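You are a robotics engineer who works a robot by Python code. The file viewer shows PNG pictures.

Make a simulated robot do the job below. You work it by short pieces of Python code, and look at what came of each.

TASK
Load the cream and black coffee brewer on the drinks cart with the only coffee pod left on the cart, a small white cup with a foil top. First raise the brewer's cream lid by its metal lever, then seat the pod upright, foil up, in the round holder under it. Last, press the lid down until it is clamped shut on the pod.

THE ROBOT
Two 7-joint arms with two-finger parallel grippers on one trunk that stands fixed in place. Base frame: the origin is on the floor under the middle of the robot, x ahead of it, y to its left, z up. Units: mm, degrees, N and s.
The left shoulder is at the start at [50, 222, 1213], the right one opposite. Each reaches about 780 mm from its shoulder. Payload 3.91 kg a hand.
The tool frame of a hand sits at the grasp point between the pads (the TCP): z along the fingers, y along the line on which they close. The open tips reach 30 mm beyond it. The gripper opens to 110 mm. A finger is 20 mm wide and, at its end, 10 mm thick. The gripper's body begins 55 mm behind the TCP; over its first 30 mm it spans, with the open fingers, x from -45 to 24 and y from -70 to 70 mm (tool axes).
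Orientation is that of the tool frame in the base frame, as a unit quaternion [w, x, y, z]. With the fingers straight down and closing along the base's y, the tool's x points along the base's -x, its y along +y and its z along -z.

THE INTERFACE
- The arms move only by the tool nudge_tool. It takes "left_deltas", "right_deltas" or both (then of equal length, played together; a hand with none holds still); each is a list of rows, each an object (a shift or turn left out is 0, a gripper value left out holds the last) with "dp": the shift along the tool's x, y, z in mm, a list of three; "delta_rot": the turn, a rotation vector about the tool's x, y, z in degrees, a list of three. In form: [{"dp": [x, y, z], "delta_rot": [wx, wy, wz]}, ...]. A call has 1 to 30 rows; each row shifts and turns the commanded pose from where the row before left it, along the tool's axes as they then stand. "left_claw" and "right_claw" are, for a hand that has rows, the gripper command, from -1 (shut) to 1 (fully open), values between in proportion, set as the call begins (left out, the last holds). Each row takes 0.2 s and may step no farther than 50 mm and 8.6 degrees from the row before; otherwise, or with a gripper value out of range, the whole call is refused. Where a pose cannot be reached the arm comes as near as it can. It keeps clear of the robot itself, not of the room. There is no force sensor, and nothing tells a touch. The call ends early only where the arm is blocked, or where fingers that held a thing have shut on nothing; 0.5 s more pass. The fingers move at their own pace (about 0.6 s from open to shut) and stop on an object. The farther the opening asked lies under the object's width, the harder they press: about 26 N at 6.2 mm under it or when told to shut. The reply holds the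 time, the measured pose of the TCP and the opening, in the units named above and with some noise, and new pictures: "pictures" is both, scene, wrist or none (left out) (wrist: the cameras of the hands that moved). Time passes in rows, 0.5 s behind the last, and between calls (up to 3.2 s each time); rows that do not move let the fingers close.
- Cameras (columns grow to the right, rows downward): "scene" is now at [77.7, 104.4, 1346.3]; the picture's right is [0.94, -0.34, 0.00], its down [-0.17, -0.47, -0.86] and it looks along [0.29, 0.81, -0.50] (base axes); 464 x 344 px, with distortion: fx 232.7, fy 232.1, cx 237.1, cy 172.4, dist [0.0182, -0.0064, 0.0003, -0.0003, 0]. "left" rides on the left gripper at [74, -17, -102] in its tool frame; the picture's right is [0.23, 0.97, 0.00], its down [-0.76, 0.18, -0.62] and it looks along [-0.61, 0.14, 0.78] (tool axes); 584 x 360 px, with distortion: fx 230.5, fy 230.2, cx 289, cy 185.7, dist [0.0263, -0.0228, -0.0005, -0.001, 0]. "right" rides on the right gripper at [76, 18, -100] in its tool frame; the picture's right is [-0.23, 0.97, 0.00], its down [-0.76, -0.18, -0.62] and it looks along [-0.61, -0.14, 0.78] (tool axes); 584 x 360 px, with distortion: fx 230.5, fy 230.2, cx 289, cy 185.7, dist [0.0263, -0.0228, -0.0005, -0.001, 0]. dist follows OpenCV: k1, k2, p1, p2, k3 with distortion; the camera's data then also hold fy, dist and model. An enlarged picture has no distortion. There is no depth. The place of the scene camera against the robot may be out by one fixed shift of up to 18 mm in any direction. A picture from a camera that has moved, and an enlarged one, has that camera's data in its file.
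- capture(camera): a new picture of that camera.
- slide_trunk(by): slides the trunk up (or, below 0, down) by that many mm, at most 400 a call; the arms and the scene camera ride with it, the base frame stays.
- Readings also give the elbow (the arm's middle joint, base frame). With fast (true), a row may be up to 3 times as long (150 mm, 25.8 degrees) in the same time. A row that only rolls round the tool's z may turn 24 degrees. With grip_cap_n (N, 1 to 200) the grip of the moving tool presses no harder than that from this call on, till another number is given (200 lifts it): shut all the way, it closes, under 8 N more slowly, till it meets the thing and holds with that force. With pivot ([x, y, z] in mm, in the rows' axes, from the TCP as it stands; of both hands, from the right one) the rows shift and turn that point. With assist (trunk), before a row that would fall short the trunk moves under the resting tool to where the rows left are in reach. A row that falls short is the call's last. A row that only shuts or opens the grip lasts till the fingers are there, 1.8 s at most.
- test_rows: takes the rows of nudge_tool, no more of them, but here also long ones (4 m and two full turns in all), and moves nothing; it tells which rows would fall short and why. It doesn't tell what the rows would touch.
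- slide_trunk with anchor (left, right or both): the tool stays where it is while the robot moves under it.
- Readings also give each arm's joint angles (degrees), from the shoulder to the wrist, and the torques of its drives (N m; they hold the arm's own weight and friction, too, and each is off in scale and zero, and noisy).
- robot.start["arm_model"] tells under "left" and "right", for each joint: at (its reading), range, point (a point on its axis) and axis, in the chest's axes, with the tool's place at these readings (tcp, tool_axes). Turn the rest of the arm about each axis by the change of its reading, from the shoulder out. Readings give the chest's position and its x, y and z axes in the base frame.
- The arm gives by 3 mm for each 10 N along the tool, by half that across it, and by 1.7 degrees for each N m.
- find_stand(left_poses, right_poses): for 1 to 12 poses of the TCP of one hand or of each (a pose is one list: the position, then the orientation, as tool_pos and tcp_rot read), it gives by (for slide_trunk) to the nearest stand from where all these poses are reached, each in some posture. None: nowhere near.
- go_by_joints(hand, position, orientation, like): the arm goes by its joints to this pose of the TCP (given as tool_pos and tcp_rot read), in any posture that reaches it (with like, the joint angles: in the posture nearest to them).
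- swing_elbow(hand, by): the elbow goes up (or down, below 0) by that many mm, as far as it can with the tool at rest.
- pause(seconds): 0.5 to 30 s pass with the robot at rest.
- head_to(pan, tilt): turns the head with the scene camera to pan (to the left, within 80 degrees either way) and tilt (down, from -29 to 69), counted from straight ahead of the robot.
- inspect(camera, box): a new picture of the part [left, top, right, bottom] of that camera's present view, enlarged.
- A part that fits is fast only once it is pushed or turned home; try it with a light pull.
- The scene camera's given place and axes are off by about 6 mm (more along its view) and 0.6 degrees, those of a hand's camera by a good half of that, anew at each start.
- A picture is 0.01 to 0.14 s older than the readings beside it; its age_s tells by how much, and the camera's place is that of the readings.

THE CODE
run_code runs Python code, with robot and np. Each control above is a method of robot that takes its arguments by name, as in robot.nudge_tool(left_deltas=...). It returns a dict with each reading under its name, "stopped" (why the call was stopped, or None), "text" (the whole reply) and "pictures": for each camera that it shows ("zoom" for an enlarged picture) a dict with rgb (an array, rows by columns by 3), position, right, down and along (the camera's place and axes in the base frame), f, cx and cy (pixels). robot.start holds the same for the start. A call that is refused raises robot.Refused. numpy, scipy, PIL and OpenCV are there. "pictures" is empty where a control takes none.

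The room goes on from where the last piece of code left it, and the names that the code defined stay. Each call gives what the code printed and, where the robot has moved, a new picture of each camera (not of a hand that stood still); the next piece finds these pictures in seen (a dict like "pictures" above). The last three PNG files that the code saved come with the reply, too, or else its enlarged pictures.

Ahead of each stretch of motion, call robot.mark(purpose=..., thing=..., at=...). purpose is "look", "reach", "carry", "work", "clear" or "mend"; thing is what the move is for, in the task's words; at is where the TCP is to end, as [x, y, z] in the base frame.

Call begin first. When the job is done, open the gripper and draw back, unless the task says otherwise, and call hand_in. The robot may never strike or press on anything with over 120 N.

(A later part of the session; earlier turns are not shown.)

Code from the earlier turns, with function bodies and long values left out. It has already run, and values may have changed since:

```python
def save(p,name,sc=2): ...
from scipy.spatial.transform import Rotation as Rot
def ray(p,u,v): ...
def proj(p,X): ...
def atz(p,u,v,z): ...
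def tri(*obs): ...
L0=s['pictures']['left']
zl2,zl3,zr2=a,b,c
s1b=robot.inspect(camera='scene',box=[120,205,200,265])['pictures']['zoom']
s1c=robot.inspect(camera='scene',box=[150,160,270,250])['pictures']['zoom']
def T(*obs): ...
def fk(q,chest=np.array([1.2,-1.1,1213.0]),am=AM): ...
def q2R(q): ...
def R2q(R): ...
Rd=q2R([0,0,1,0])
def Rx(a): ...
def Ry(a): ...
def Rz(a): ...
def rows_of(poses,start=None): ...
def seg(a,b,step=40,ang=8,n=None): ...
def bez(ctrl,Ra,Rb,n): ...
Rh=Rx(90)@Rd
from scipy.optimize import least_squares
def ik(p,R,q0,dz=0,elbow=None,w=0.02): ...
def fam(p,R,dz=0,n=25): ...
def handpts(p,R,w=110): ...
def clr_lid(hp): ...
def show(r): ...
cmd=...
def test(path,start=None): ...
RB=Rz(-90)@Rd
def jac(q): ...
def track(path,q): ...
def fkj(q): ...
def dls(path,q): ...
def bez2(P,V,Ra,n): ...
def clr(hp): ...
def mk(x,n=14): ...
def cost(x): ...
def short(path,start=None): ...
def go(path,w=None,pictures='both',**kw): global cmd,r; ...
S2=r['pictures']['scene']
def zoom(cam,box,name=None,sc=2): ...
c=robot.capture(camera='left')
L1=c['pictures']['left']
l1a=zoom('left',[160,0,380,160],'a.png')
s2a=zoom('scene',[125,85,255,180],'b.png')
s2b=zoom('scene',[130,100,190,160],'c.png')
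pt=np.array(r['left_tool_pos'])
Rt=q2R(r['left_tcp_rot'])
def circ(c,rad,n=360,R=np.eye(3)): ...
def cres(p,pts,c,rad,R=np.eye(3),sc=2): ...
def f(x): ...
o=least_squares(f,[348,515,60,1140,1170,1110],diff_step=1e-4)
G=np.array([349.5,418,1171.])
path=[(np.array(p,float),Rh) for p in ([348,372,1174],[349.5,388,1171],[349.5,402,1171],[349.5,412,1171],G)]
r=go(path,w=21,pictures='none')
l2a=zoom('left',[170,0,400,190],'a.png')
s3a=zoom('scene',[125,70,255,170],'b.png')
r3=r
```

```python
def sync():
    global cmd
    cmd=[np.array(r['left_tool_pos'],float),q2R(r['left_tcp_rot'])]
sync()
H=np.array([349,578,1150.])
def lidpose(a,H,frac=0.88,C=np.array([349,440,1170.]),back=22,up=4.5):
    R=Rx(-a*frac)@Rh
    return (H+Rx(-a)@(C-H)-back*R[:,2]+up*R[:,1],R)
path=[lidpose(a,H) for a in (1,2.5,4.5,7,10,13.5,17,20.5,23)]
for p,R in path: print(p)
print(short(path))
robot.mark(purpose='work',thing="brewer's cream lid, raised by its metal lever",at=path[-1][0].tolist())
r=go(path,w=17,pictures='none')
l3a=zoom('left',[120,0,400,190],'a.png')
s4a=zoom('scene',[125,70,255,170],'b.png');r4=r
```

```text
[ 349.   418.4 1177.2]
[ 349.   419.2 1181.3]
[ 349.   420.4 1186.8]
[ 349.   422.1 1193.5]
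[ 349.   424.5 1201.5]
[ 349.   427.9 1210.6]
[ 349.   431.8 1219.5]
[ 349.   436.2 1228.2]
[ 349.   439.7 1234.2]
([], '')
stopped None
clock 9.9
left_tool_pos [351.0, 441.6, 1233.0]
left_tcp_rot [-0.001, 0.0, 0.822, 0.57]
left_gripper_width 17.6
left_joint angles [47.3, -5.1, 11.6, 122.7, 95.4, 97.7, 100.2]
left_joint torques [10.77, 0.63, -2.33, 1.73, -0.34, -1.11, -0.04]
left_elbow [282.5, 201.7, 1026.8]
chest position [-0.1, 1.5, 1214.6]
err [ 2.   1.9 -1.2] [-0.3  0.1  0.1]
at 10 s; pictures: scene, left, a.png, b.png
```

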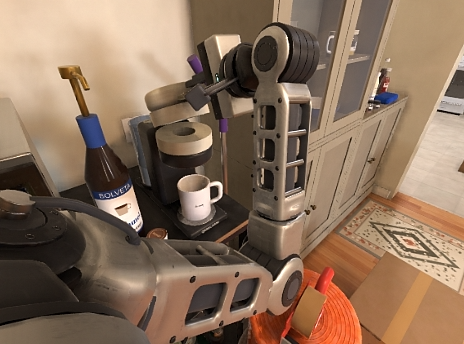

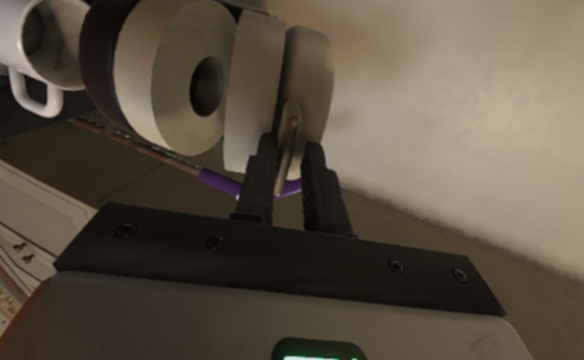

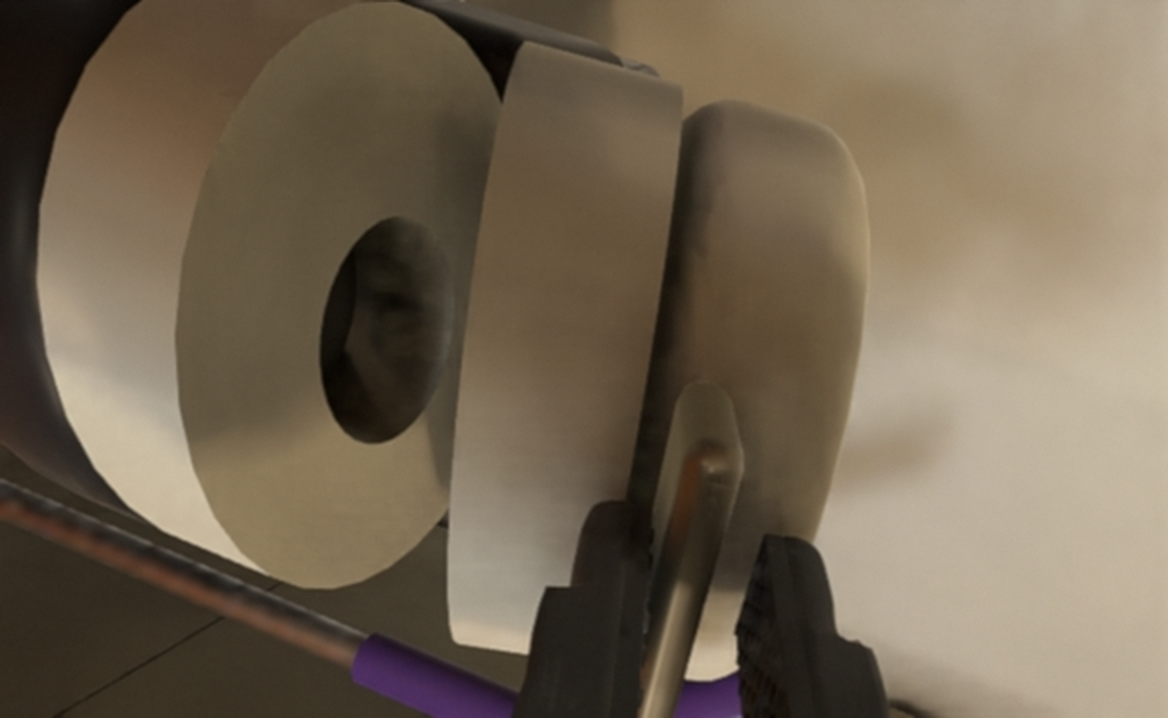

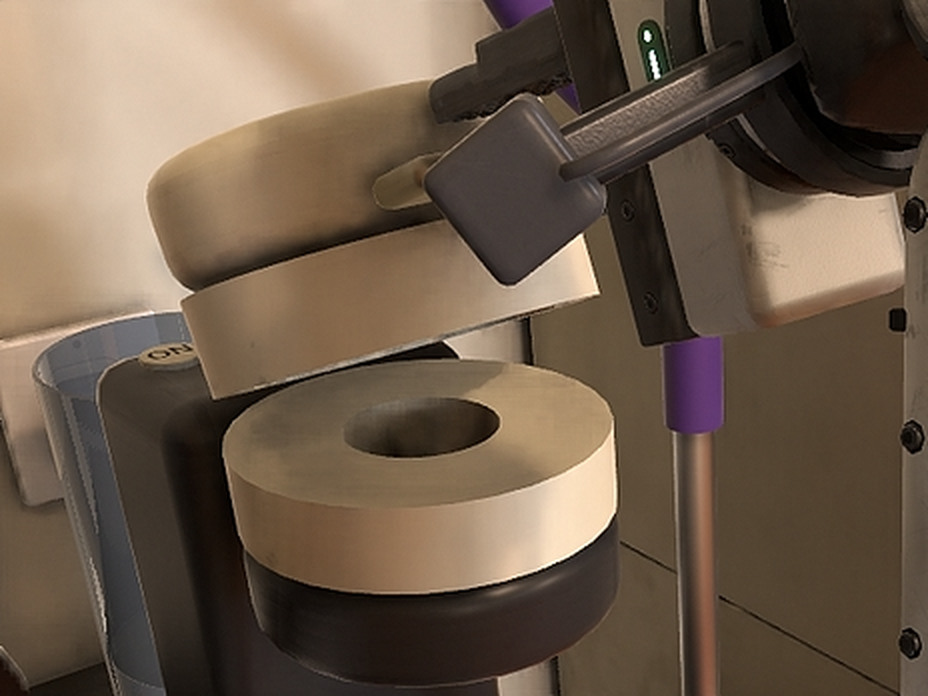

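```python
def cor(p,x):
    R=Rot.from_rotvec(x[3:6],degrees=True).as_matrix();q=dict(p)
    q['position']=np.array(p['position'])+x[:3]
    for k in('right','down','along'): q[k]=R@np.array(p[k])
    return q
def pj(p,X):
    X=np.atleast_2d(X)-p['position'];z=X@p['along']
    return 2*np.c_[p['f']*(X@p['right'])/z+p['cx'],p['f']*(X@p['down'])/z+p['cy']]
def cr(p,pts,c,rad,R=np.eye(3)):
    U=pj(p,circ(c,rad,240,R));out=[]
    for q in pts:
        i=np.argmin(((U-q)**2).sum(1));t=U[(i+1)%240]-U[i-1];t/=np.linalg.norm(t);d=np.array(q)-U[i];out.append(t[0]*d[1]-t[1]*d[0])
    return np.array(out)
def pr(p,X,uv): return pj(p,X)[0]-uv
def tip(rr,v): return np.array(rr['left_tool_pos'])+q2R(rr['left_tcp_rot'])@np.array(v,float)
def model(x):
    cx,cy,rad,z1,z2,z0,lx,ly,lz,lyb,Hy,Hz,a,rh,hx,hy=x[:16];sc=x[16:22]
    S=lambda p:cor(p,sc)
    c1,c2,c0=np.array([cx,cy,z1]),np.array([cx,cy,z2]),np.array([cx,cy,z0])
    Lf,Lb=np.array([lx,ly,lz]),np.array([lx,lyb,lz]);Hh=np.array([cx,Hy,Hz]);R=Rx(-a);M=lambda X:Hh+R@(X-Hh)
    Lf2=np.array([2*cx-lx,ly,lz])
    e=[cr(l1a,[(475,48),(432,160),(405,300),(388,480),(400,624)],c1,rad),cr(l1a,[(575,300),(543,520)],c2,rad),
       cr(l1a,[(325,8),(262,130),(233,380),(272,598)],c0,rad),
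       cr(zl2,[(612,196),(500,223),(430,285)],c1,rad),cr(zl2,[(625,226),(500,262),(425,330)],c2,rad),cr(zl2,[(590,173),(490,197),(420,255)],c0,rad),
       cr(l2a,[(447,61),(405,180),(372,360),(355,550),(366,642)],c1,rad),cr(l2a,[(288,20),(215,150),(185,400),(232,617)],c0,rad),
       pr(zl2,Lf,(325,307)),pr(l1a,Lf,(610,412)),pr(l2a,Lf,(606,480)),pr(zl2,Lb,(412,326)),pr(l1a,Lb,(616,368)),pr(l2a,Lb,(606,415)),pr(zl2,Lf2,(292,489)),
       cr(S(s3a),[(230,465),(300,497),(400,506),(500,494)],c1,rad),cr(S(s3a),[(207,357),(280,398),(380,408)],c2,rad),cr(S(s3a),[(243,548),(320,586),(410,595),(520,581),(600,540)],c0,rad),
       pr(S(s3a),Lf,(495,402)),pr(S(s2a),Lf2,(645,269)),pr(S(s3a),Lb,(448,378)),
       pr(S(s2a),np.array([336.1,388.5,1171.6]),(634,350)),pr(S(s2a),np.array([356.1,388.4,1171.6]),(694,330)),
       pr(S(s3a),tip(r3,[10,-10.5,30]),(510,418)),
       cr(l3a,[(365,2),(250,80),(176,330),(230,540),(325,589),(430,535),(495,90)],c1,rad),
       cr(S(s4a),[(222,432),(280,487),(420,507),(560,476),(613,415),(560,374),(440,360),(300,381)],c1,rad),
       cr(l3a,[(400,216),(345,258),(320,365),(372,443),(425,400),(454,300)],[hx,hy,z1],rh),
       cr(S(s4a),[(343,430),(415,458),(480,447),(500,424),(430,396),(370,406)],[hx,hy,z1],rh),
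       pr(l3a,M(Lf),(712,458)),pr(l3a,M(Lb),(704,398)),pr(S(s4a),M(Lb),(386,193)),
       cr(l3a,[(490,160),(465,350),(450,520)],M(c1),rad,R),cr(l3a,[(672,220),(650,380),(632,490)],M(c2),rad,R),
       cr(S(s4a),[(215,398),(400,342),(597,294)],M(c1),rad,R)*.5,cr(S(s4a),[(182,297),(300,254),(430,223)],M(c2),rad,R)]
    # silhouette tips of the lid's rings
    for p,c,uv in [(l3a,c1,(527,41)),(l3a,c2,(682,85)),(S(s4a),c1,(214,399)),(S(s4a),c2,(181,298)),(S(s4a),c1,(599,295))]:
        U=pj(p,circ(M(c),rad,720,R));m=U.mean(0);d=np.array(uv)-m;d/=np.linalg.norm(d);e.append([((U-uv)@d).max()])
    e+= [sc[:3]/6,sc[3:]/0.3]
    return np.concatenate(e)
x0=np.array([349.5,516.5,61.5,1131,1161,1102.5,324.5,432,1170,455,578,1145,22,24,349.5,516.5,0,0,-15,0,0,0.])
o=least_squares(model,x0,loss='soft_l1',f_scale=2,x_scale=1.0)
names='cx,cy,rad,z1,z2,z0,lx,ly,lz,lyb,Hy,Hz,a,rh,hx,hy,sx,sy,sz,rx,ry,rz'.split(',')
sd=np.sqrt(np.diag(np.linalg.inv(o.jac.T@o.jac)))*2
print({n:(round(v,1),round(d,1)) for n,v,d in zip(names,o.x.tolist(),sd.tolist())});print(o.fun);fit=o.x
```

```text
{'cx': (348.7, 0.2), 'cy': (515.9, 0.4), 'rad': (60.9, 0.2), 'z1': (1131.5, 0.2), 'z2': (1161.3, 0.2), 'z0': (1102.9, 0.3), 'lx': (324.3, 0.2), 'ly': (432.4, 0.4), 'lz': (1170.4, 0.2), 'lyb': (455.4, 0.5), 'Hy': (576.8, 2.3), 'Hz': (1138.3, 1.6), 'a': (23.3, 0.5), 'rh': (24.5, 0.2), 'hx': (348.0, 0.3), 'hy': (515.1, 0.5), 'sx': (-4.8, 2.2), 'sy': (-2.8, 1.5), 'sz': (-11.9, 1.7), 'rx': (-0.9, 0.2), 'ry': (-0.7, 0.3), 'rz': (0.1, 0.2)}
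[  1.    1.    1.8   0.9   2.4   4.9  -1.   -0.8   2.    1.3   5.3  -0.7
   0.   -2.8  -3.7  -2.9  -1.7  -0.4   1.8   2.9   2.4  -4.6  -5.6  -5.6
  -5.2  -0.7  -2.9  -5.8  -3.5  -0.1   1.6   1.4  -4.2  -5.7  -2.9   0.5
   3.6   2.8   0.7  -3.6   2.9  -4.6  -3.7   1.6  -0.   -0.2  -0.6   0.
  -0.    0.2   1.9  -0.3   0.6   2.6   1.3  -1.7   0.4   0.7   3.6  -1.4
   0.2   0.2  -0.    4.2   0.6   0.5 -17.2   1.9   6.6   1.    0.1  -1.2
   0.7  -3.1   2.6  -4.9   1.    0.   -0.7   0.5  -1.    0.1  -0.1  -0.5
  -0.1   0.1  -3.8   0.4  -0.3   0.4   2.3  -0.2   2.4   2.3   2.3  -0.1
   0.8   1.2  -0.8   0.2   0.9  -1.8  -1.2   1.5  -1.   -2.7  -0.1  -1.9
  -2.7   0.2  -0.    1.6  -0.1   0.3   0.6   1.5  -0.1  -0.8  -0.5  -2.
  -2.9  -2.2   0.3]
at 10 s; pictures: none, as the robot has not moved
```

```python
sync();H=np.array([349,577,1138.5])
def wload(rr):
    q=np.array(rr['left_joint angles']);p,R,P,J=fkj(q);A=J[3:].T/200
    g=np.cross(R[:,2],[0,0,0.93]);tq=np.array(rr['left_joint torques'])
    ex=tq[4:7]-A[4:7]@g
    M=ex[0]*A[4]+ex[1]*A[5]
    print('wrist extra torque',np.round(ex,2).tolist(),'-> force by tip (N)',np.cross(M,R[:,2])/0.21)
wload(r3);wload(r4)
path=[lidpose(a,H,back=23) for a in (26,30,35,40,45,50,55,60,64)]
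print(short(path))
robot.mark(purpose='work',thing="brewer's cream lid, raised by its metal lever",at=path[-1][0].tolist())
r=go(path,pictures='none');wload(r)
l4a=zoom('left',[60,0,400,210],'a.png')
s5a=zoom('scene',[110,45,270,165],'b.png');r5=r
```

```text
wrist extra torque [-0.02, -0.01, 0.04] -> force by tip (N) [-0.   0.   0.1]
wrist extra torque [-0.19, -0.25, -0.04] -> force by tip (N) [-0.7  0.5  1.3]
([], '')
stopped None
clock 12.0
left_tool_pos [348.8, 533.2, 1296.7]
left_tcp_rot [-0.002, -0.001, 0.957, 0.291]
left_gripper_width 17.2
left_joint angles [94.9, -3.1, 46.1, 92.0, 83.5, 99.9, 86.8]
left_joint torques [11.83, 0.11, -5.67, -0.24, 0.08, -0.68, 0.04]
left_elbow [345.8, 220.4, 1254.5]
chest position [0.1, 1.2, 1215.4]
err [-0.2 -3.  -0.4] [0.1 0.2 0.2]
wrist extra torque [0.05, -0.16, 0.04] -> force by tip (N) [0.2 0.7 0.4]
at 12 s; pictures: scene, left, a.png, b.png
```

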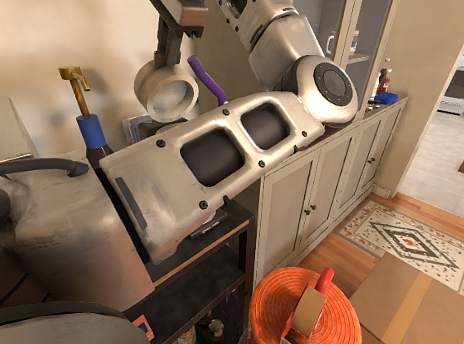

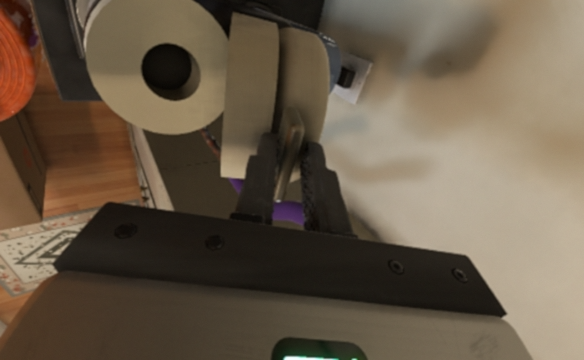

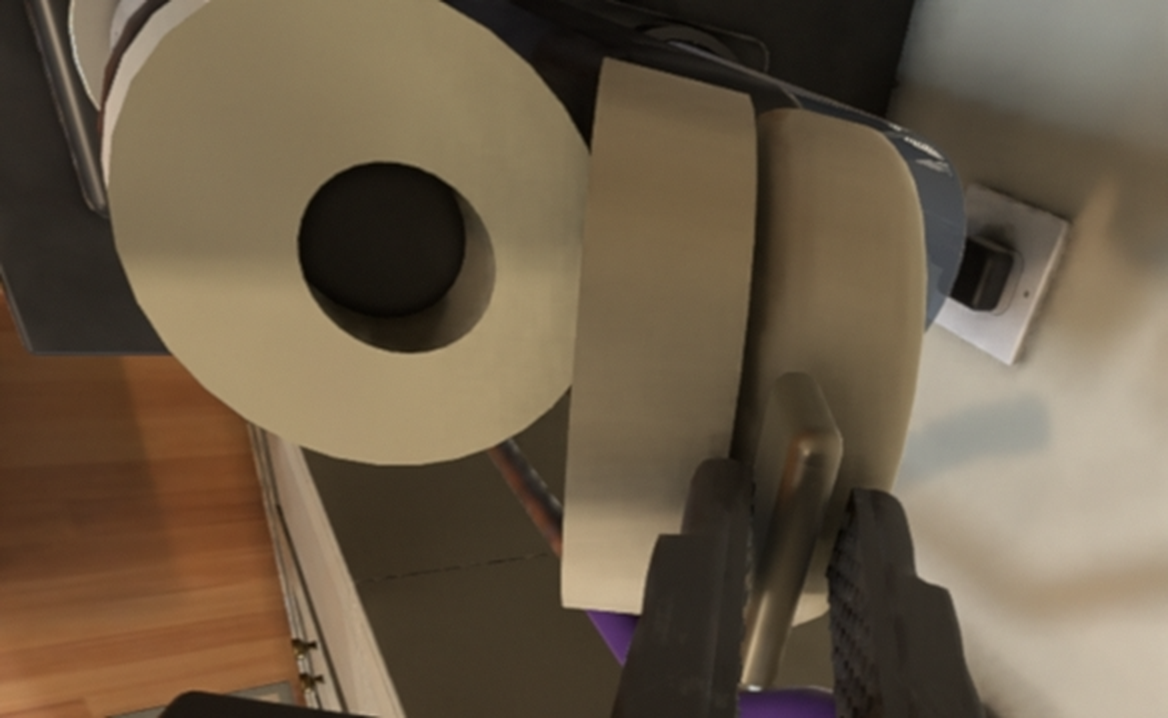

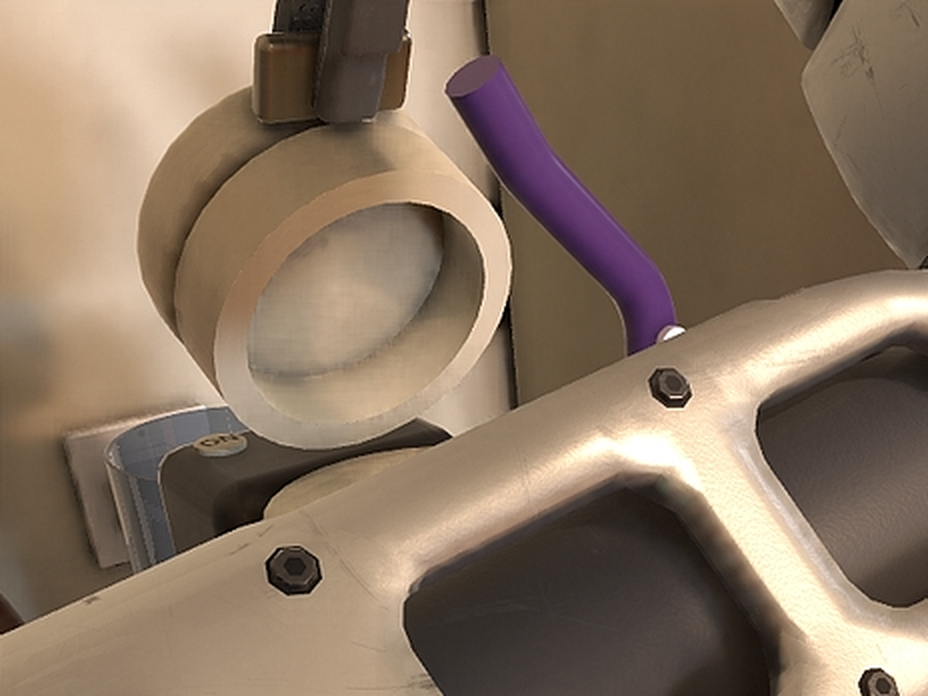

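```python
def model2(x):
    cx,cy,rad,z1,z2,z0,lx,ly,lz,lyb,Hy,Hz,_,rh,hx,hy=x[:16];sc=x[16:22];a=x[22];zb=x[23]
    S=lambda p:cor(p,sc)
    c1,c2=np.array([cx,cy,z1]),np.array([cx,cy,z2]);Lf,Lb=np.array([lx,ly,lz]),np.array([lx,lyb,lz]);Hh=np.array([cx,Hy,Hz]);R=Rx(-a);M=lambda X:Hh+R@(X-Hh)
    e=[model(x[:22]),cr(l4a,[(160,42),(108,190),(170,352),(300,447),(410,465),(550,408),(560,105),(450,10)],c1,rad),
      cr(l4a,[(380,161),(298,240),(335,322),(410,353),(495,270),(460,193)],[hx,hy,z1],rh),
      cr(l4a,[(465,240),(440,298),(385,317),(330,301)],[hx,hy,zb],rh),
      pr(l4a,M(Lf),(814,445)),pr(l4a,M(Lb),(795,386)),
      cr(l4a,[(595,130),(578,330),(564,540)],M(c1),rad,R),cr(l4a,[(756,200),(741,380)],M(c2),rad,R),
      cr(S(s5a),[(214,350),(255,250),(340,184),(420,169),(490,205),(512,270),(470,375),(390,435),(320,449),(245,423)],M(c1),rad,R),
      cr(S(s5a),[(174,300),(200,215),(270,148)],M(c2),rad,R)]
    return np.concatenate(e)
o=least_squares(model2,np.r_[fit,63,1103],loss='soft_l1',f_scale=2)
print({n:round(v,1) for n,v in zip(names+['a2','zb'],o.x.tolist())});print(o.fun[-40:]);fit2=o.x
P=np.array([atz(l4a,u/2,v/2,1131.5) for u,v in [(380,161),(298,240),(335,322),(410,353),(495,270),(460,193)]])
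def cfit(P):
    A=np.c_[2*P[:,:2],np.ones(len(P))];c=np.linalg.lstsq(A,(P[:,:2]**2).sum(1),rcond=None)[0];return c[:2],round(np.sqrt(c[2]+c[0]**2+c[1]**2),1)
print(cfit(P))
```

```text
{'cx': 348.7, 'cy': 515.4, 'rad': 60.7, 'z1': 1131.8, 'z2': 1161.2, 'z0': 1103.1, 'lx': 324.3, 'ly': 432.4, 'lz': 1170.3, 'lyb': 455.5, 'Hy': 578.5, 'Hz': 1142.5, 'a': 23.1, 'rh': 24.5, 'hx': 348.4, 'hy': 514.8, 'sx': -5.6, 'sy': -1.4, 'sz': -12.3, 'rx': -0.8, 'ry': -0.5, 'rz': -0.2, 'a2': 64.2, 'zb': 1105.2}
[-2.3  0.3  2.7  2.3  0.8 -0.5 -3.5 -5.4 -2.3 -1.9 -0.3  2.   1.2 -0.7
 -0.9 -0.5  0.5  2.2  2.3 -3.   0.3 -1.6  0.2 -1.7 -1.4  2.9  0.6 -0.8
 -0.7 -2.2 -1.9  2.6  2.5 -0.8 -1.8  0.1  0.8 -1.2 -0.2  0.7]
(array([349. , 515.2]), np.float64(24.6))
at 12 s; pictures: none, as the robot has not moved
```

```python
sync();H=np.array([349,578.5,1142.5])
path=[lidpose(a,H,back=23) for a in (67,70,73,75.5,77)]
print([p for p,R in path]);print(short(path+[lidpose(a,H,back=23) for a in (82,87,92,97)]))
robot.mark(purpose='work',thing="brewer's cream lid, raised by its metal lever",at=path[-1][0].tolist())
r=go(path,pictures='none');wload(r)
l5a=zoom('left',[60,0,400,210],'a.png')
s6a=zoom('scene',[110,45,270,165],'b.png');r6=r
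print(pj(l5a,circ([349,515.2,1131.5],24.6,4)))
```

```text
[array([ 349. ,  541.7, 1302.8]), array([ 349. ,  550. , 1304.4]), array([ 349. ,  558.4, 1305.7]), array([ 349. ,  565.4, 1306.4]), array([ 349. ,  569.6, 1306.6])]
([], '')
stopped None
clock 13.4
left_tool_pos [349.2, 569.5, 1307.8]
left_tcp_rot [0.001, 0.001, 0.981, 0.195]
left_gripper_width 17.0
left_joint angles [108.5, 4.5, 56.8, 75.6, 77.3, 101.7, 90.4]
left_joint torques [11.13, -1.66, -5.66, -1.13, 0.01, -0.26, -0.01]
left_elbow [328.3, 261.2, 1318.6]
chest position [-0.3, -0.5, 1213.4]
err [ 0.2 -0.1  1.2] [ 0.2 -0.1 -0.1]
wrist extra torque [0.01, 0.1, -0.01] -> force by tip (N) [ 0.  -0.4 -0.2]
[[383.5 325.3]
 [468.4 249.9]
 [365.6 138.5]
 [272.5 225.5]]
at 13 s; pictures: scene, left, a.png, b.png
```

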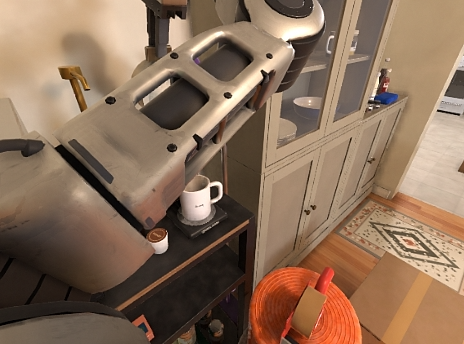

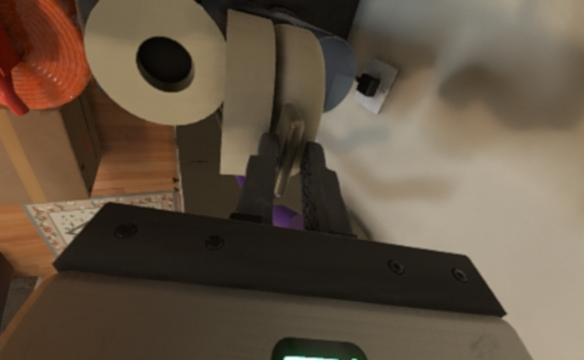

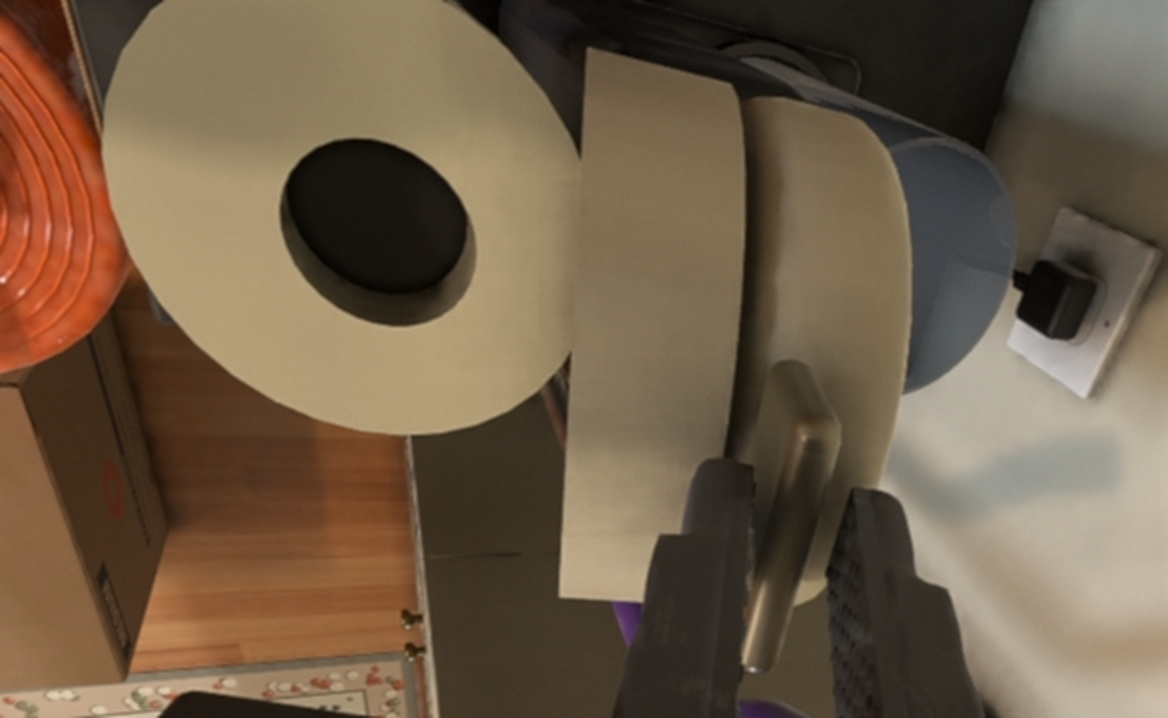

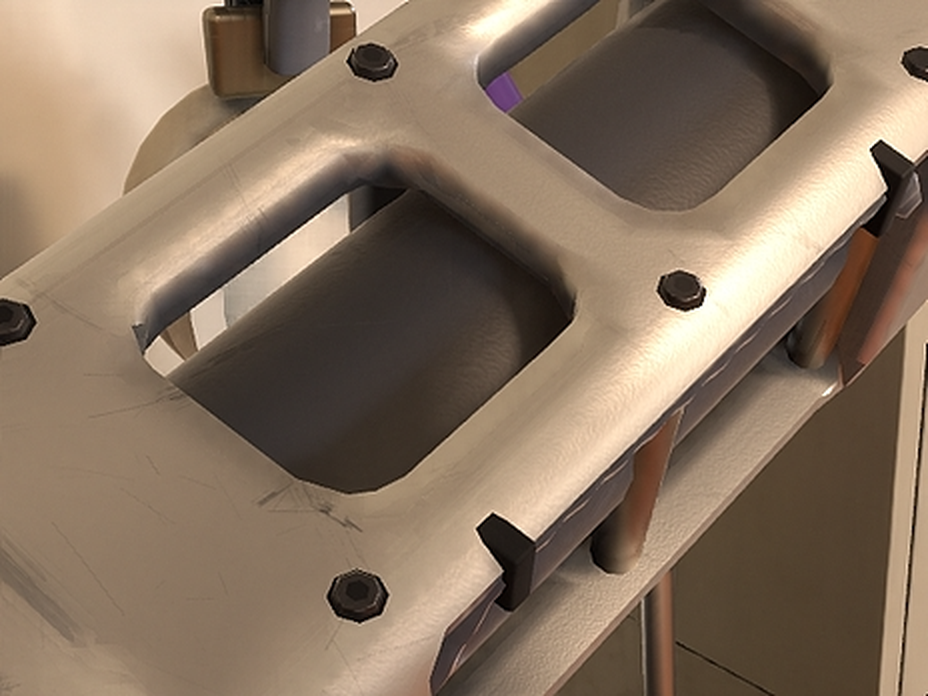

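```python
SC=fit2[16:22];S=lambda p:cor(p,SC)
pod,e=T((zl3,460,50),(S(s1b),427,347));print('pod',pod,e)
print('corner',T((zl2,218,424),(S(s1c),812,425)))
print('base',T((zl2,379,47),(S(s1c),322,580)))
print('rim',cfit(np.array([atz(S(s1b),u/2,v/2,pod[2]) for u,v in [(307,375),(328,418),(390,436),(480,410),(547,335),(530,288),(470,264),(380,283)]])))
print('rim L',cfit(np.array([atz(zl3,u/2,v/2,pod[2]) for u,v in [(317,65),(357,182),(458,222),(553,158),(599,35)]])))
for h in (38,42,45,48):
    print(h,'bottom',cfit(np.array([atz(S(s1b),u/2,v/2,pod[2]-h) for u,v in [(380,540),(398,558),(428,568),(465,566),(500,553),(532,532),(551,503)]])))
print('bottle bottom',cfit(np.array([atz(S(S2),u/2.5,v/2.5,pod[2]-44) for u,v in [(292,618),(312,620),(335,613),(352,600),(360,583)]])))
for y in (540,560):
    for nm,(u,v) in dict(cap=(220,292),pump=(174,165),nozzle=(220,222),shL=(212,440),shR=(318,420)).items():
        o_,d=ray(S(S2),u/2.5,v/2.5);print(y,nm,o_+d*(y-o_[1])/d[1])
zb=robot.inspect(camera='left',box=[100,0,140,300])['pictures']['zoom']
```

```text
pod [226.4 474.1 926.1] [1.5, 1.5]
corner (array([477.2, 404.2, 883. ]), [1.6, 1.6])
base (array([296.1, 444.2, 899.9]), [2.0, 2.0])
rim (array([227.9, 473.6]), np.float64(22.2))
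rim L (array([225., 474.]), np.float64(22.8))
38 bottom (array([226.9, 468.6]), np.float64(17.8))
42 bottom (array([228. , 472.1]), np.float64(17.9))
45 bottom (array([228.8, 474.8]), np.float64(18.1))
48 bottom (array([229.6, 477.4]), np.float64(18.2))
bottle bottom (array([186.4, 558. ]), np.float64(36.3))
540 cap [ 182.6  540.  1193.2]
540 pump [ 181.1  540.  1273.1]
540 nozzle [ 195.7  540.  1237.7]
540 shL [ 146.2  540.  1087.3]
540 shR [ 221.1  540.  1075.3]
560 cap [ 185.8  560.  1187.2]
560 pump [ 184.3  560.  1270.6]
560 nozzle [ 199.5  560.  1233.6]
560 shL [ 147.9  560.  1076.7]
560 shR [ 226.   560.  1064.2]
at 13 s; pictures: 135_zoom.png
```

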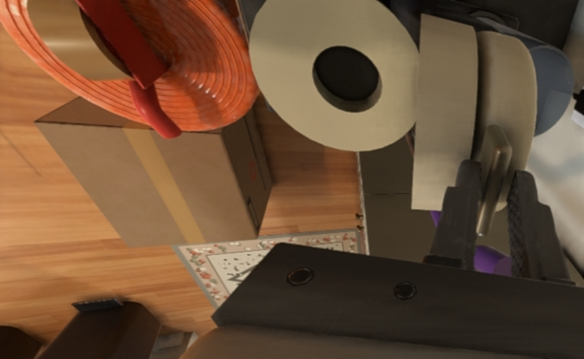

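```python
sync();pOpen=[cmd[0].copy(),cmd[1].copy()]
u=Rx(-77)@np.array([0,-1,0.])
path=[(cmd[0]+u*d,cmd[1]) for d in (1.5,3)]
robot.mark(purpose='clear',thing="metal lever of the brewer's lid",at=path[-1][0].tolist())
r=go(path,w=42,pictures='none');wload(r)
l6a=zoom('left',[60,0,400,210],'a.png')
def lidM(a): return lambda X:H+Rx(-a)@(np.array(X,float)-H)
Lf=fit2[6:9]
for a in (73,75,77,79,81): print(a,pj(l5a,lidM(a)(Lf)),pj(l6a,lidM(a)(Lf)))
```

```text
stopped None
clock 14.0
left_tool_pos [348.7, 571.8, 1309.7]
left_tcp_rot [0.0, 0.002, 0.981, 0.195]
left_gripper_width 42.2
left_joint angles [108.8, 4.7, 56.7, 74.8, 77.3, 101.9, 90.7]
left_joint torques [11.43, -1.71, -5.76, -0.9, -0.04, -0.28, 0.02]
left_elbow [326.3, 263.8, 1319.7]
chest position [-0.4, -0.4, 1213.4]
err [-0.5  3.  -1. ] [ 0.   0.1 -0.1]
wrist extra torque [-0.04, 0.08, 0.02] -> force by tip (N) [-0.2 -0.3 -0.1]
73 [[721.5 420.4]] [[725.9 406.3]]
75 [[753.5 423.1]] [[757.6 409.3]]
77 [[784.1 425.2]] [[788.1 411.8]]
79 [[813.3 426.7]] [[817.2 413.6]]
81 [[841.1 427.7]] [[844.8 414.9]]
at 14 s; pictures: scene, left, a.png
```

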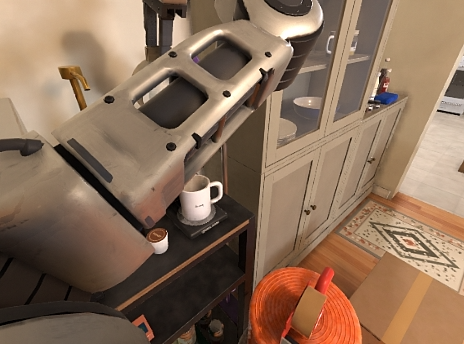

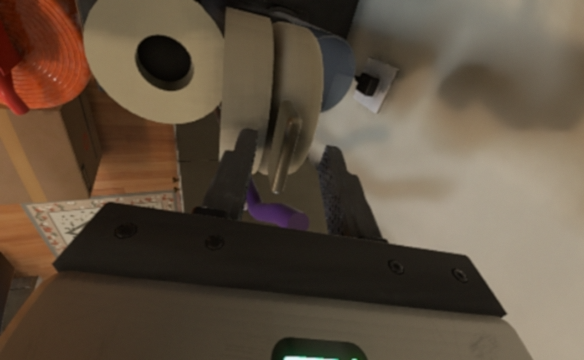

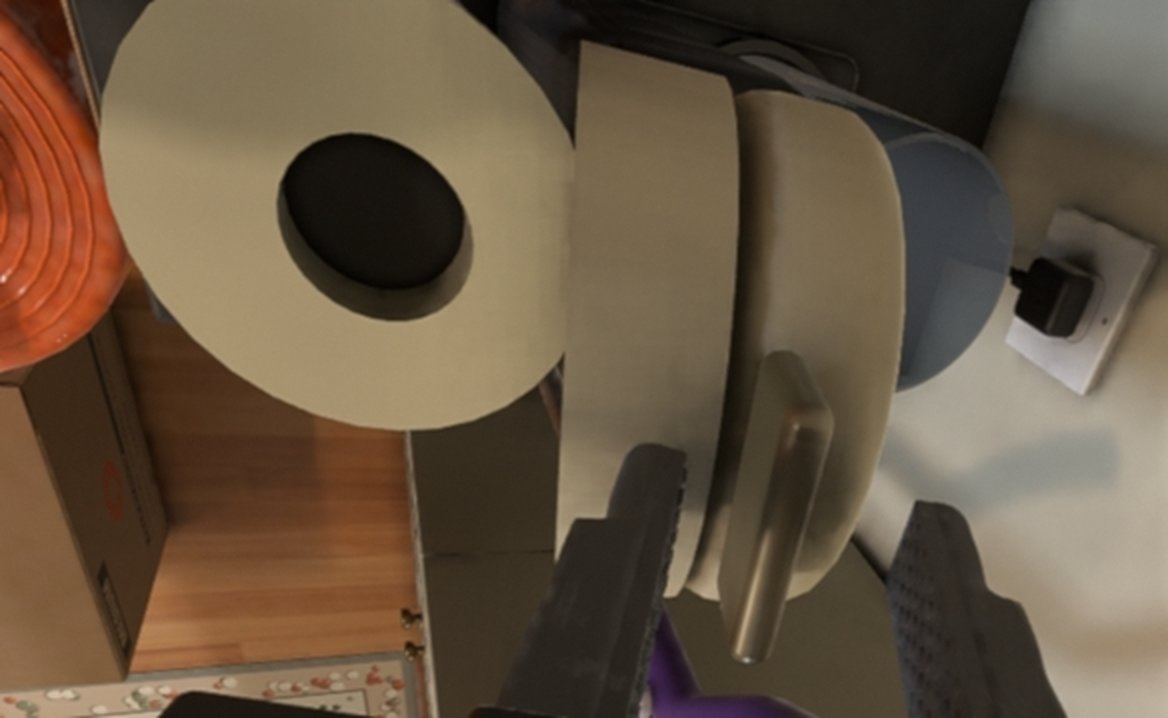

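```python
sync();qn=np.array(r['left_joint angles'])
POD=np.array([226.5,474,926.]);HOLD=np.array([349,515.2,1147.])
def Rg(th,yaw=0): return Rz(yaw)@Rx(th)@RB
for th,yaw in [(45,0),(45,15),(35,0),(35,15)]:
    R=Rg(th,yaw);print(th,yaw,'pod')
    for q00 in ([30,0,40,130,100,100,0],[60,-10,70,130,100,80,0],[100,0,110,130,90,40,0]):
        q,e,pts=ik(POD-21*R[:,2],R,np.array(q00,float),w=0.005);print('  ',q,round(e,1),pts[3],pts[5])
    print(' holder')
    for q00 in ([50,0,30,120,100,100,0],[90,-5,70,110,90,70,0]):
        q,e,pts=ik(HOLD-21*R[:,2],R,np.array(q00,float),w=0.005);print('  ',q,round(e,1),pts[3],pts[5])
    for yh in (yaw,):
        R2=Rg(th,yh)
        path=[(cmd[0]-35*cmd[1][:,2],cmd[1]),(np.array([335,440,1300.]),Rx(33)@Rz(-35)@Rd),(np.array([280,380,1130.]),R),(POD-91*R[:,2],R),(POD-21*R[:,2],R),(np.array([240,400,1020.]),R),(np.array([300,390,1215.]),R2),(HOLD-21*R2[:,2]+[0,0,45],R2),(HOLD-21*R2[:,2],R2)]
        print(short(path))
```

```text
45 0 pod
   [  3.4 -23.   42.6 138.3 134.3  83.3  27.5] 0.0 [ 82.6 117.3 935.2] [ 226.4  324.8 1075.2]
   [  3.4 -23.   42.6 138.3 134.3  83.3  27.5] 0.0 [ 82.6 117.3 935.2] [ 226.4  324.8 1075.2]
   [ 99.5 -23.  134.2 137.9 164.   25.8 -66.9] 8.0 [ 329.2  118.1 1245.4] [ 229.   333.6 1081.3]
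 holder
   [ 55.2  -4.2  33.7 116.7 106.6 103.    5. ] 0.0 [ 305.1  210.4 1056.9] [ 348.9  366.  1296.2]
   [ 73.4 -22.6  54.8 116.7  91.   77.1   1. ] 0.0 [ 323.9  122.  1143.8] [ 348.9  366.  1296.2]
([4, 5, 6, 7], 'row 4: joint 4 at its end ')
45 15 pod
   [ 11.1 -22.5  42.4 131.6 120.1  87.6  39.2] 0.0 [119.5 119.7 941. ] [ 265.   329.9 1075.2]
   [ 11.6 -23.   43.  131.6 119.8  87.   38.8] 0.0 [121.7 117.4 942.4] [ 265.   329.9 1075.2]
   [102.8 -23.  137.  131.6 144.4   7.8 -37.4] 0.0 [ 326.7  117.5 1260.8] [ 265.1  329.8 1075.1]
 holder
   [ 56.6  -2.4  32.1 107.8  97.8 105.7  20.3] 0.0 [ 309.2  219.4 1063.4] [ 387.5  371.1 1296.2]
   [ 75.6 -21.5  56.8 107.8  78.2  78.3  21.2] 0.0 [ 328.   127.4 1153.1] [ 387.5  371.1 1296.2]
([4, 5, 6, 7], "row 4: the arm would meet the robot's body; short by 83.0 mm and 0.0 degree")
35 0 pod
   [ 17.3 -23.   54.1 138.  136.6  90.7  13.5] 0.0 [145.8 119.7 949. ] [ 226.4  353.  1098.8]
   [ 17.3 -23.   54.1 138.  136.6  90.7  13.5] 0.0 [145.8 119.7 949. ] [ 226.4  353.  1098.8]
   [ 96.6 -23.  125.9 138.1 140.1  35.3 -47.3] 0.0 [ 331.   119.8 1233.4] [ 226.5  352.9 1098.8]
 holder
   [ 62.2  -1.8  37.6 112.  105.7 109.7   1.6] 0.0 [ 322.1  223.7 1088.3] [ 348.9  394.2 1319.8]
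   [ 87.2 -21.6  65.6 112.   84.1  77.6  -1.1] 0.0 [ 334.7  128.6 1207.3] [ 348.9  394.1 1319.8]
([3, 4, 5, 6, 7], "row 3: the arm would meet the robot's body; short by 9.0 mm and 3.0 degrees")
35 15 pod
   [ 22.  -22.4  52.7 132.6 124.2  92.2  27.5] 0.0 [167.9 122.3 956.9] [ 257.7  357.1 1098.8]
   [ 22.9 -23.   53.5 132.6 123.8  91.4  26.9] 0.0 [171.  119.6 959.4] [ 257.7  357.1 1098.8]
   [ 99.3 -23.  126.5 132.6 115.2  25.7 -12.6] 0.0 [ 329.7  119.7 1246.7] [ 257.8  357.  1098.8]
 holder
   [ 63.1  -0.7  36.3 104.9  98.9 111.2  17.1] 0.0 [ 323.9  229.5 1092.5] [ 380.2  398.3 1319.8]
   [ 85.7 -19.4  64.3 104.9  76.3  81.3  18.3] 0.0 [ 337.6  139.1 1200. ] [ 380.2  398.3 1319.8]
([3, 4, 5, 6], "row 3: the arm would meet the robot's body; short by 51.0 mm and 12.0 degre")
at 14 s; pictures: scene
```

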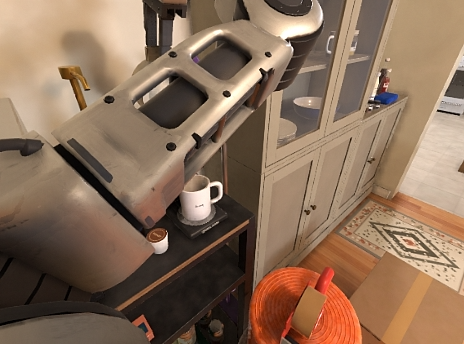

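```python
tc=dict(position=np.array([74,-17,-102.]),right=np.array([.2262,.9741,0]),down=np.array([-.7609,.1764,-.6245]),along=np.array([-.6082,.1416,.7811]),f=230.5,fy=230.2,cx=289,cy=185.7,dist=L0['dist'])
for uv in [(108,203),(54,264),(467,256),(501,312)]:
    o_,d=ray(tc,*uv);print('rail',o_+d*(24-o_[0])/d[0])
print('mug top',T((S(s1c),336,180),(L1,176,95)))
mt=T((S(s1c),336,180),(L1,176,95))[0]
print(cfit(np.array([atz(S(s1c),u/2,v/2,mt[2]) for u,v in [(211,195),(260,245),(340,252),(430,217),(461,170),(420,122),(330,112),(250,137)]])))
print('handle',T((S(s1c),558,205),(L1,160,247)))
for th,yaw in [(55,10),(55,20),(60,10),(60,20),(70,0),(70,10),(70,20)]:
    R=Rg(th,yaw);R2=Rg(th,5)
    q,e,pts=ik(POD-21*R[:,2],R,np.array([-10,0,10,120,100,100,50.]),w=0.005);print(th,yaw,'  ',q,round(e,1),pts[3],pts[5])
    path=[(cmd[0]-35*cmd[1][:,2],cmd[1]),(np.array([349,440,1310.]),Rx(45)@Rz(-35)@Rd),(np.array([335,385,1100.]),R),(POD-71*R[:,2],R),(POD-21*R[:,2],R),(np.array([260,420,975.]),R),(np.array([335,385,1100.]),R),(np.array([349,410,1220.]),R2),(HOLD-21*R2[:,2]+[0,0,45],R2),(HOLD-21*R2[:,2],R2)]
    print(short(path))
```

```text
rail [ 24.  -52.8 -58.3]
rail [ 24.  -52.9 -76.1]
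rail [ 24.   53.9 -57.6]
rail [ 24.   52.5 -75.3]
mug top (array([ 343.3,  488.2, 1005.9]), [2.2, 2.2])
(array([345.9, 492.8]), np.float64(38.9))
handle (array([ 380.2,  424.2, 1022.6]), [5.1, 5.1])
55 10    [ -9.1  -6.3  22.8 131.6 124.6  96.4  56.8] 0.0 [ 22.2 196.  917.2] [ 256.4  303.8 1047.1]
([4, 5, 6, 7], "row 4: the arm would meet the robot's body; short by 146.0 mm and 0.0 degre")
55 20    [ -2.5  -6.6  24.  126.1 118.1 101.8  60.3] 0.0 [ 56.3 194.9 916. ] [ 285.5  311.6 1047.1]
([4, 5, 6], "row 4: the arm would meet the robot's body; short by 118.0 mm and 0.0 degre")
60 10    [-11.5  -5.8  19.8 129.8 120.   94.3  61.1] 0.0 [ 10.6 197.6 918.5] [ 258.2  294.1 1031.6]
([4], "row 4: the arm would meet the robot's body; short by 161.0 mm and 0.0 degre")
60 20    [ -4.5  -6.1  21.3 124.1 114.  100.4  64. ] 0.0 [ 46.5 196.6 915.8] [ 288.9  302.3 1031.6]
([4, 5, 6, 7], "row 4: the arm would meet the robot's body; short by 135.0 mm and 0.0 degre")
70 0    [-23.1  -2.4  13.7 130.3 116.2  84.6  69.4] 0.0 [-47.5 213.4 931.7] [226.5 275.7 998.2]
([], '')
70 10    [-15.1  -3.9  14.7 125.1 110.7  92.   70. ] 0.0 [ -7.7 206.1 921. ] [260.9 278.8 998.2]
([3], "row 3: the arm would meet the robot's body; short by 9.0 mm and 2.0 degrees")
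70 20    [ -7.7  -4.3  16.5 119.1 106.1  99.   71.3] 0.0 [ 30.3 204.5 916. ] [294.3 287.7 998.2]
([4], "row 4: the arm would meet the robot's body; short by 167.0 mm and 0.0 degre")
at 14 s; pictures: scene
```

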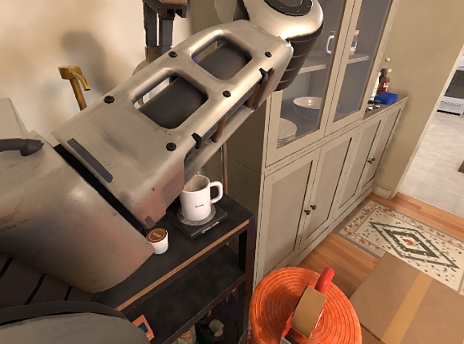

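```python
from scipy.interpolate import CubicSpline,PchipInterpolator
def spline(wps,step=38,ang=7.8,n=None,ease=True):
    P=np.array([w[0] for w in wps],float);Rs=[w[1] for w in wps];R0_=Rs[-1]
    V=np.array([Rot.from_matrix(R@R0_.T).as_rotvec(degrees=True) for R in Rs])
    d=np.hypot(np.linalg.norm(np.diff(P,axis=0),axis=1)/step,np.linalg.norm(np.diff(V,axis=0),axis=1)/ang*0.7)
    t=np.r_[0,np.cumsum(d)];cp=CubicSpline(t,P,bc_type='natural');cv=PchipInterpolator(t,V)
    tt=np.linspace(0,t[-1],600);PP=cp(tt);RR=Rot.from_rotvec(cv(tt),degrees=True)
    ds=np.maximum(np.linalg.norm(np.diff(PP,axis=0),axis=1)/step,np.degrees((RR[1:]*RR[:-1].inv()).magnitude())/ang)
    if ease:
        c=np.cumsum(ds);ds=ds/np.clip(np.sqrt(np.minimum(c,c[-1]-c)/2.0),0.3,1)
    ss=np.r_[0,np.cumsum(ds)];n=n or int(np.ceil(ss[-1]))
    tk=np.interp(np.linspace(0,ss[-1],n+1)[1:],ss,tt)
    return [(cp(k),Rot.from_rotvec(cv(k),degrees=True).as_matrix()@R0_) for k in tk]
def boxpts(x,y,z,n=4): return np.array([[a,b,c] for a in np.linspace(*x,n) for b in np.linspace(*y,n) for c in np.linspace(*z,n)])
def hand(w):
    return np.vstack([boxpts((-10,10),(w/2,w/2+10),(-55,30),5),boxpts((-10,10),(-w/2,-w/2-10),(-55,30),5),boxpts((-45,24),(-56,56),(-55,-110),6),boxpts((60,102),(-40,5),(-88,-130))])
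def dcyl(P,c,rad,z0,z1): return np.hypot(np.maximum(np.linalg.norm(P[:,:2]-c,axis=1)-rad,0),np.maximum(np.maximum(z0-P[:,2],P[:,2]-z1),0)).min()
def dbox(P,a,b): return np.linalg.norm(np.maximum(np.maximum(np.array(a)-P,P-np.array(b)),0),axis=1).min()
def clear(P,lid=78):
    Q=(P-H)@Rx(-lid)+H
    d=dict(lid=dcyl(Q,[349,515.5],61.5,1131,1199),lever=dbox(Q,[321,429,1165.5],[377,460,1175]),head=dcyl(P,[349,515.5],61.5,1065,1131.5),
      mug=min(dcyl(P,[346,493],41,900,1007),dcyl(P,[385,448],25,920,1010)),base=dbox(P,[288,438,880],[410,760,905]),col=dbox(P,[290,570,880],[408,760,1145]),
      cart=dbox(P,[-200,402,0],[480,800,884]),bottle=min(dcyl(P,[186,558],42,880,1130),dcyl(P,[186,558],20,880,1200),dcyl(P,[188,545],38,1220,1280)),cab=dbox(P,[480,400,0],[1500,900,2000]))
    k=min(d,key=d.get);return k,round(d[k])
def report(path,w,lid=78,extra=None):
    hp=hand(w) if extra is None else np.vstack([hand(w),extra])
    for (p,R),rw in zip(path,rows_of(path)): print(p,np.round(R[:,2],2).tolist(),round(np.linalg.norm(rw['dp'])),round(np.linalg.norm(rw['delta_rot']),1),clear(p+hp@R.T,lid))
RG=Rg(70,0);zt=RG[:,2]
GP=POD-20*zt+np.array([0,0,0.5])
wps=[cmd,(cmd[0]+[0,-14,27],cmd[1]),(np.array([349,470,1325.]),Rx(38)@Rz(-20)@Rd),(np.array([345,385,1200.]),Rx(62)@Rz(-65)@Rd),(np.array([315,370,1070.]),RG),(np.array([248,392,972.]),RG),(GP-32*zt,RG)]
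pp=spline(wps,step=42);report(pp,70);print(len(pp),short(pp+[(GP,RG)]))
```

```text
[ 348.7  566.3 1321.8] [0.0, 0.38, -0.92] 13 0.0 ('lid', 16)
[ 348.7  554.9 1340.3] [0.0, 0.38, -0.92] 22 0.1 ('lever', 36)
[ 348.8  530.5 1351.8] [-0.0, 0.43, -0.9] 27 4.9 ('lever', 44)
[ 348.9  507.5 1347.2] [-0.01, 0.5, -0.86] 23 7.5 ('lever', 48)
[ 349.   485.7 1335.7] [-0.0, 0.57, -0.82] 25 7.6 ('lever', 53)
[ 349.   461.5 1318.6] [-0.0, 0.64, -0.77] 30 7.6 ('lever', 62)
[ 348.9  441.1 1301.4] [-0.0, 0.69, -0.72] 27 7.6 ('cab', 64)
[ 348.6  425.5 1285.1] [-0.01, 0.74, -0.68] 23 7.6 ('cab', 62)
[ 348.2  413.1 1268.9] [-0.01, 0.78, -0.63] 20 7.6 ('cab', 64)
[ 347.6  403.  1251.6] [-0.01, 0.82, -0.58] 20 7.6 ('cab', 72)
[ 346.8  394.6 1232.3] [-0.01, 0.85, -0.53] 21 7.6 ('head', 80)
[ 345.5  387.3 1209. ] [-0.0, 0.88, -0.48] 24 7.6 ('head', 70)
[ 343.8  381.1 1181.5] [0.0, 0.9, -0.44] 28 7.6 ('head', 63)
[ 340.9  376.7 1154.6] [-0.0, 0.91, -0.4] 27 7.6 ('head', 53)
[ 334.7  373.1 1122.9] [-0.0, 0.93, -0.37] 32 7.6 ('head', 50)
[ 321.6  370.5 1084.1] [-0.0, 0.94, -0.34] 41 5.4 ('head', 52)
[ 302.5  369.8 1047.7] [0.0, 0.94, -0.34] 41 0.5 ('mug', 44)
[ 279.6  373.1 1013.7] [0.0, 0.94, -0.34] 41 0.0 ('mug', 49)
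[256.7 384.1 983.2] [0.0, 0.94, -0.34] 40 0.0 ('mug', 48)
[240.9 401.  962.9] [0.0, 0.94, -0.34] 31 0.0 ('base', 40)
[231.8 415.6 951.2] [0.0, 0.94, -0.34] 21 0.0 ('base', 29)
[226.5 425.1 944.3] [0.0, 0.94, -0.34] 13 0.0 ('base', 26)
22 ([10, 17], "row 10: the arm would meet the robot's body; short by 5.0 mm and 2.0 degree")
at 14 s; pictures: scene
```

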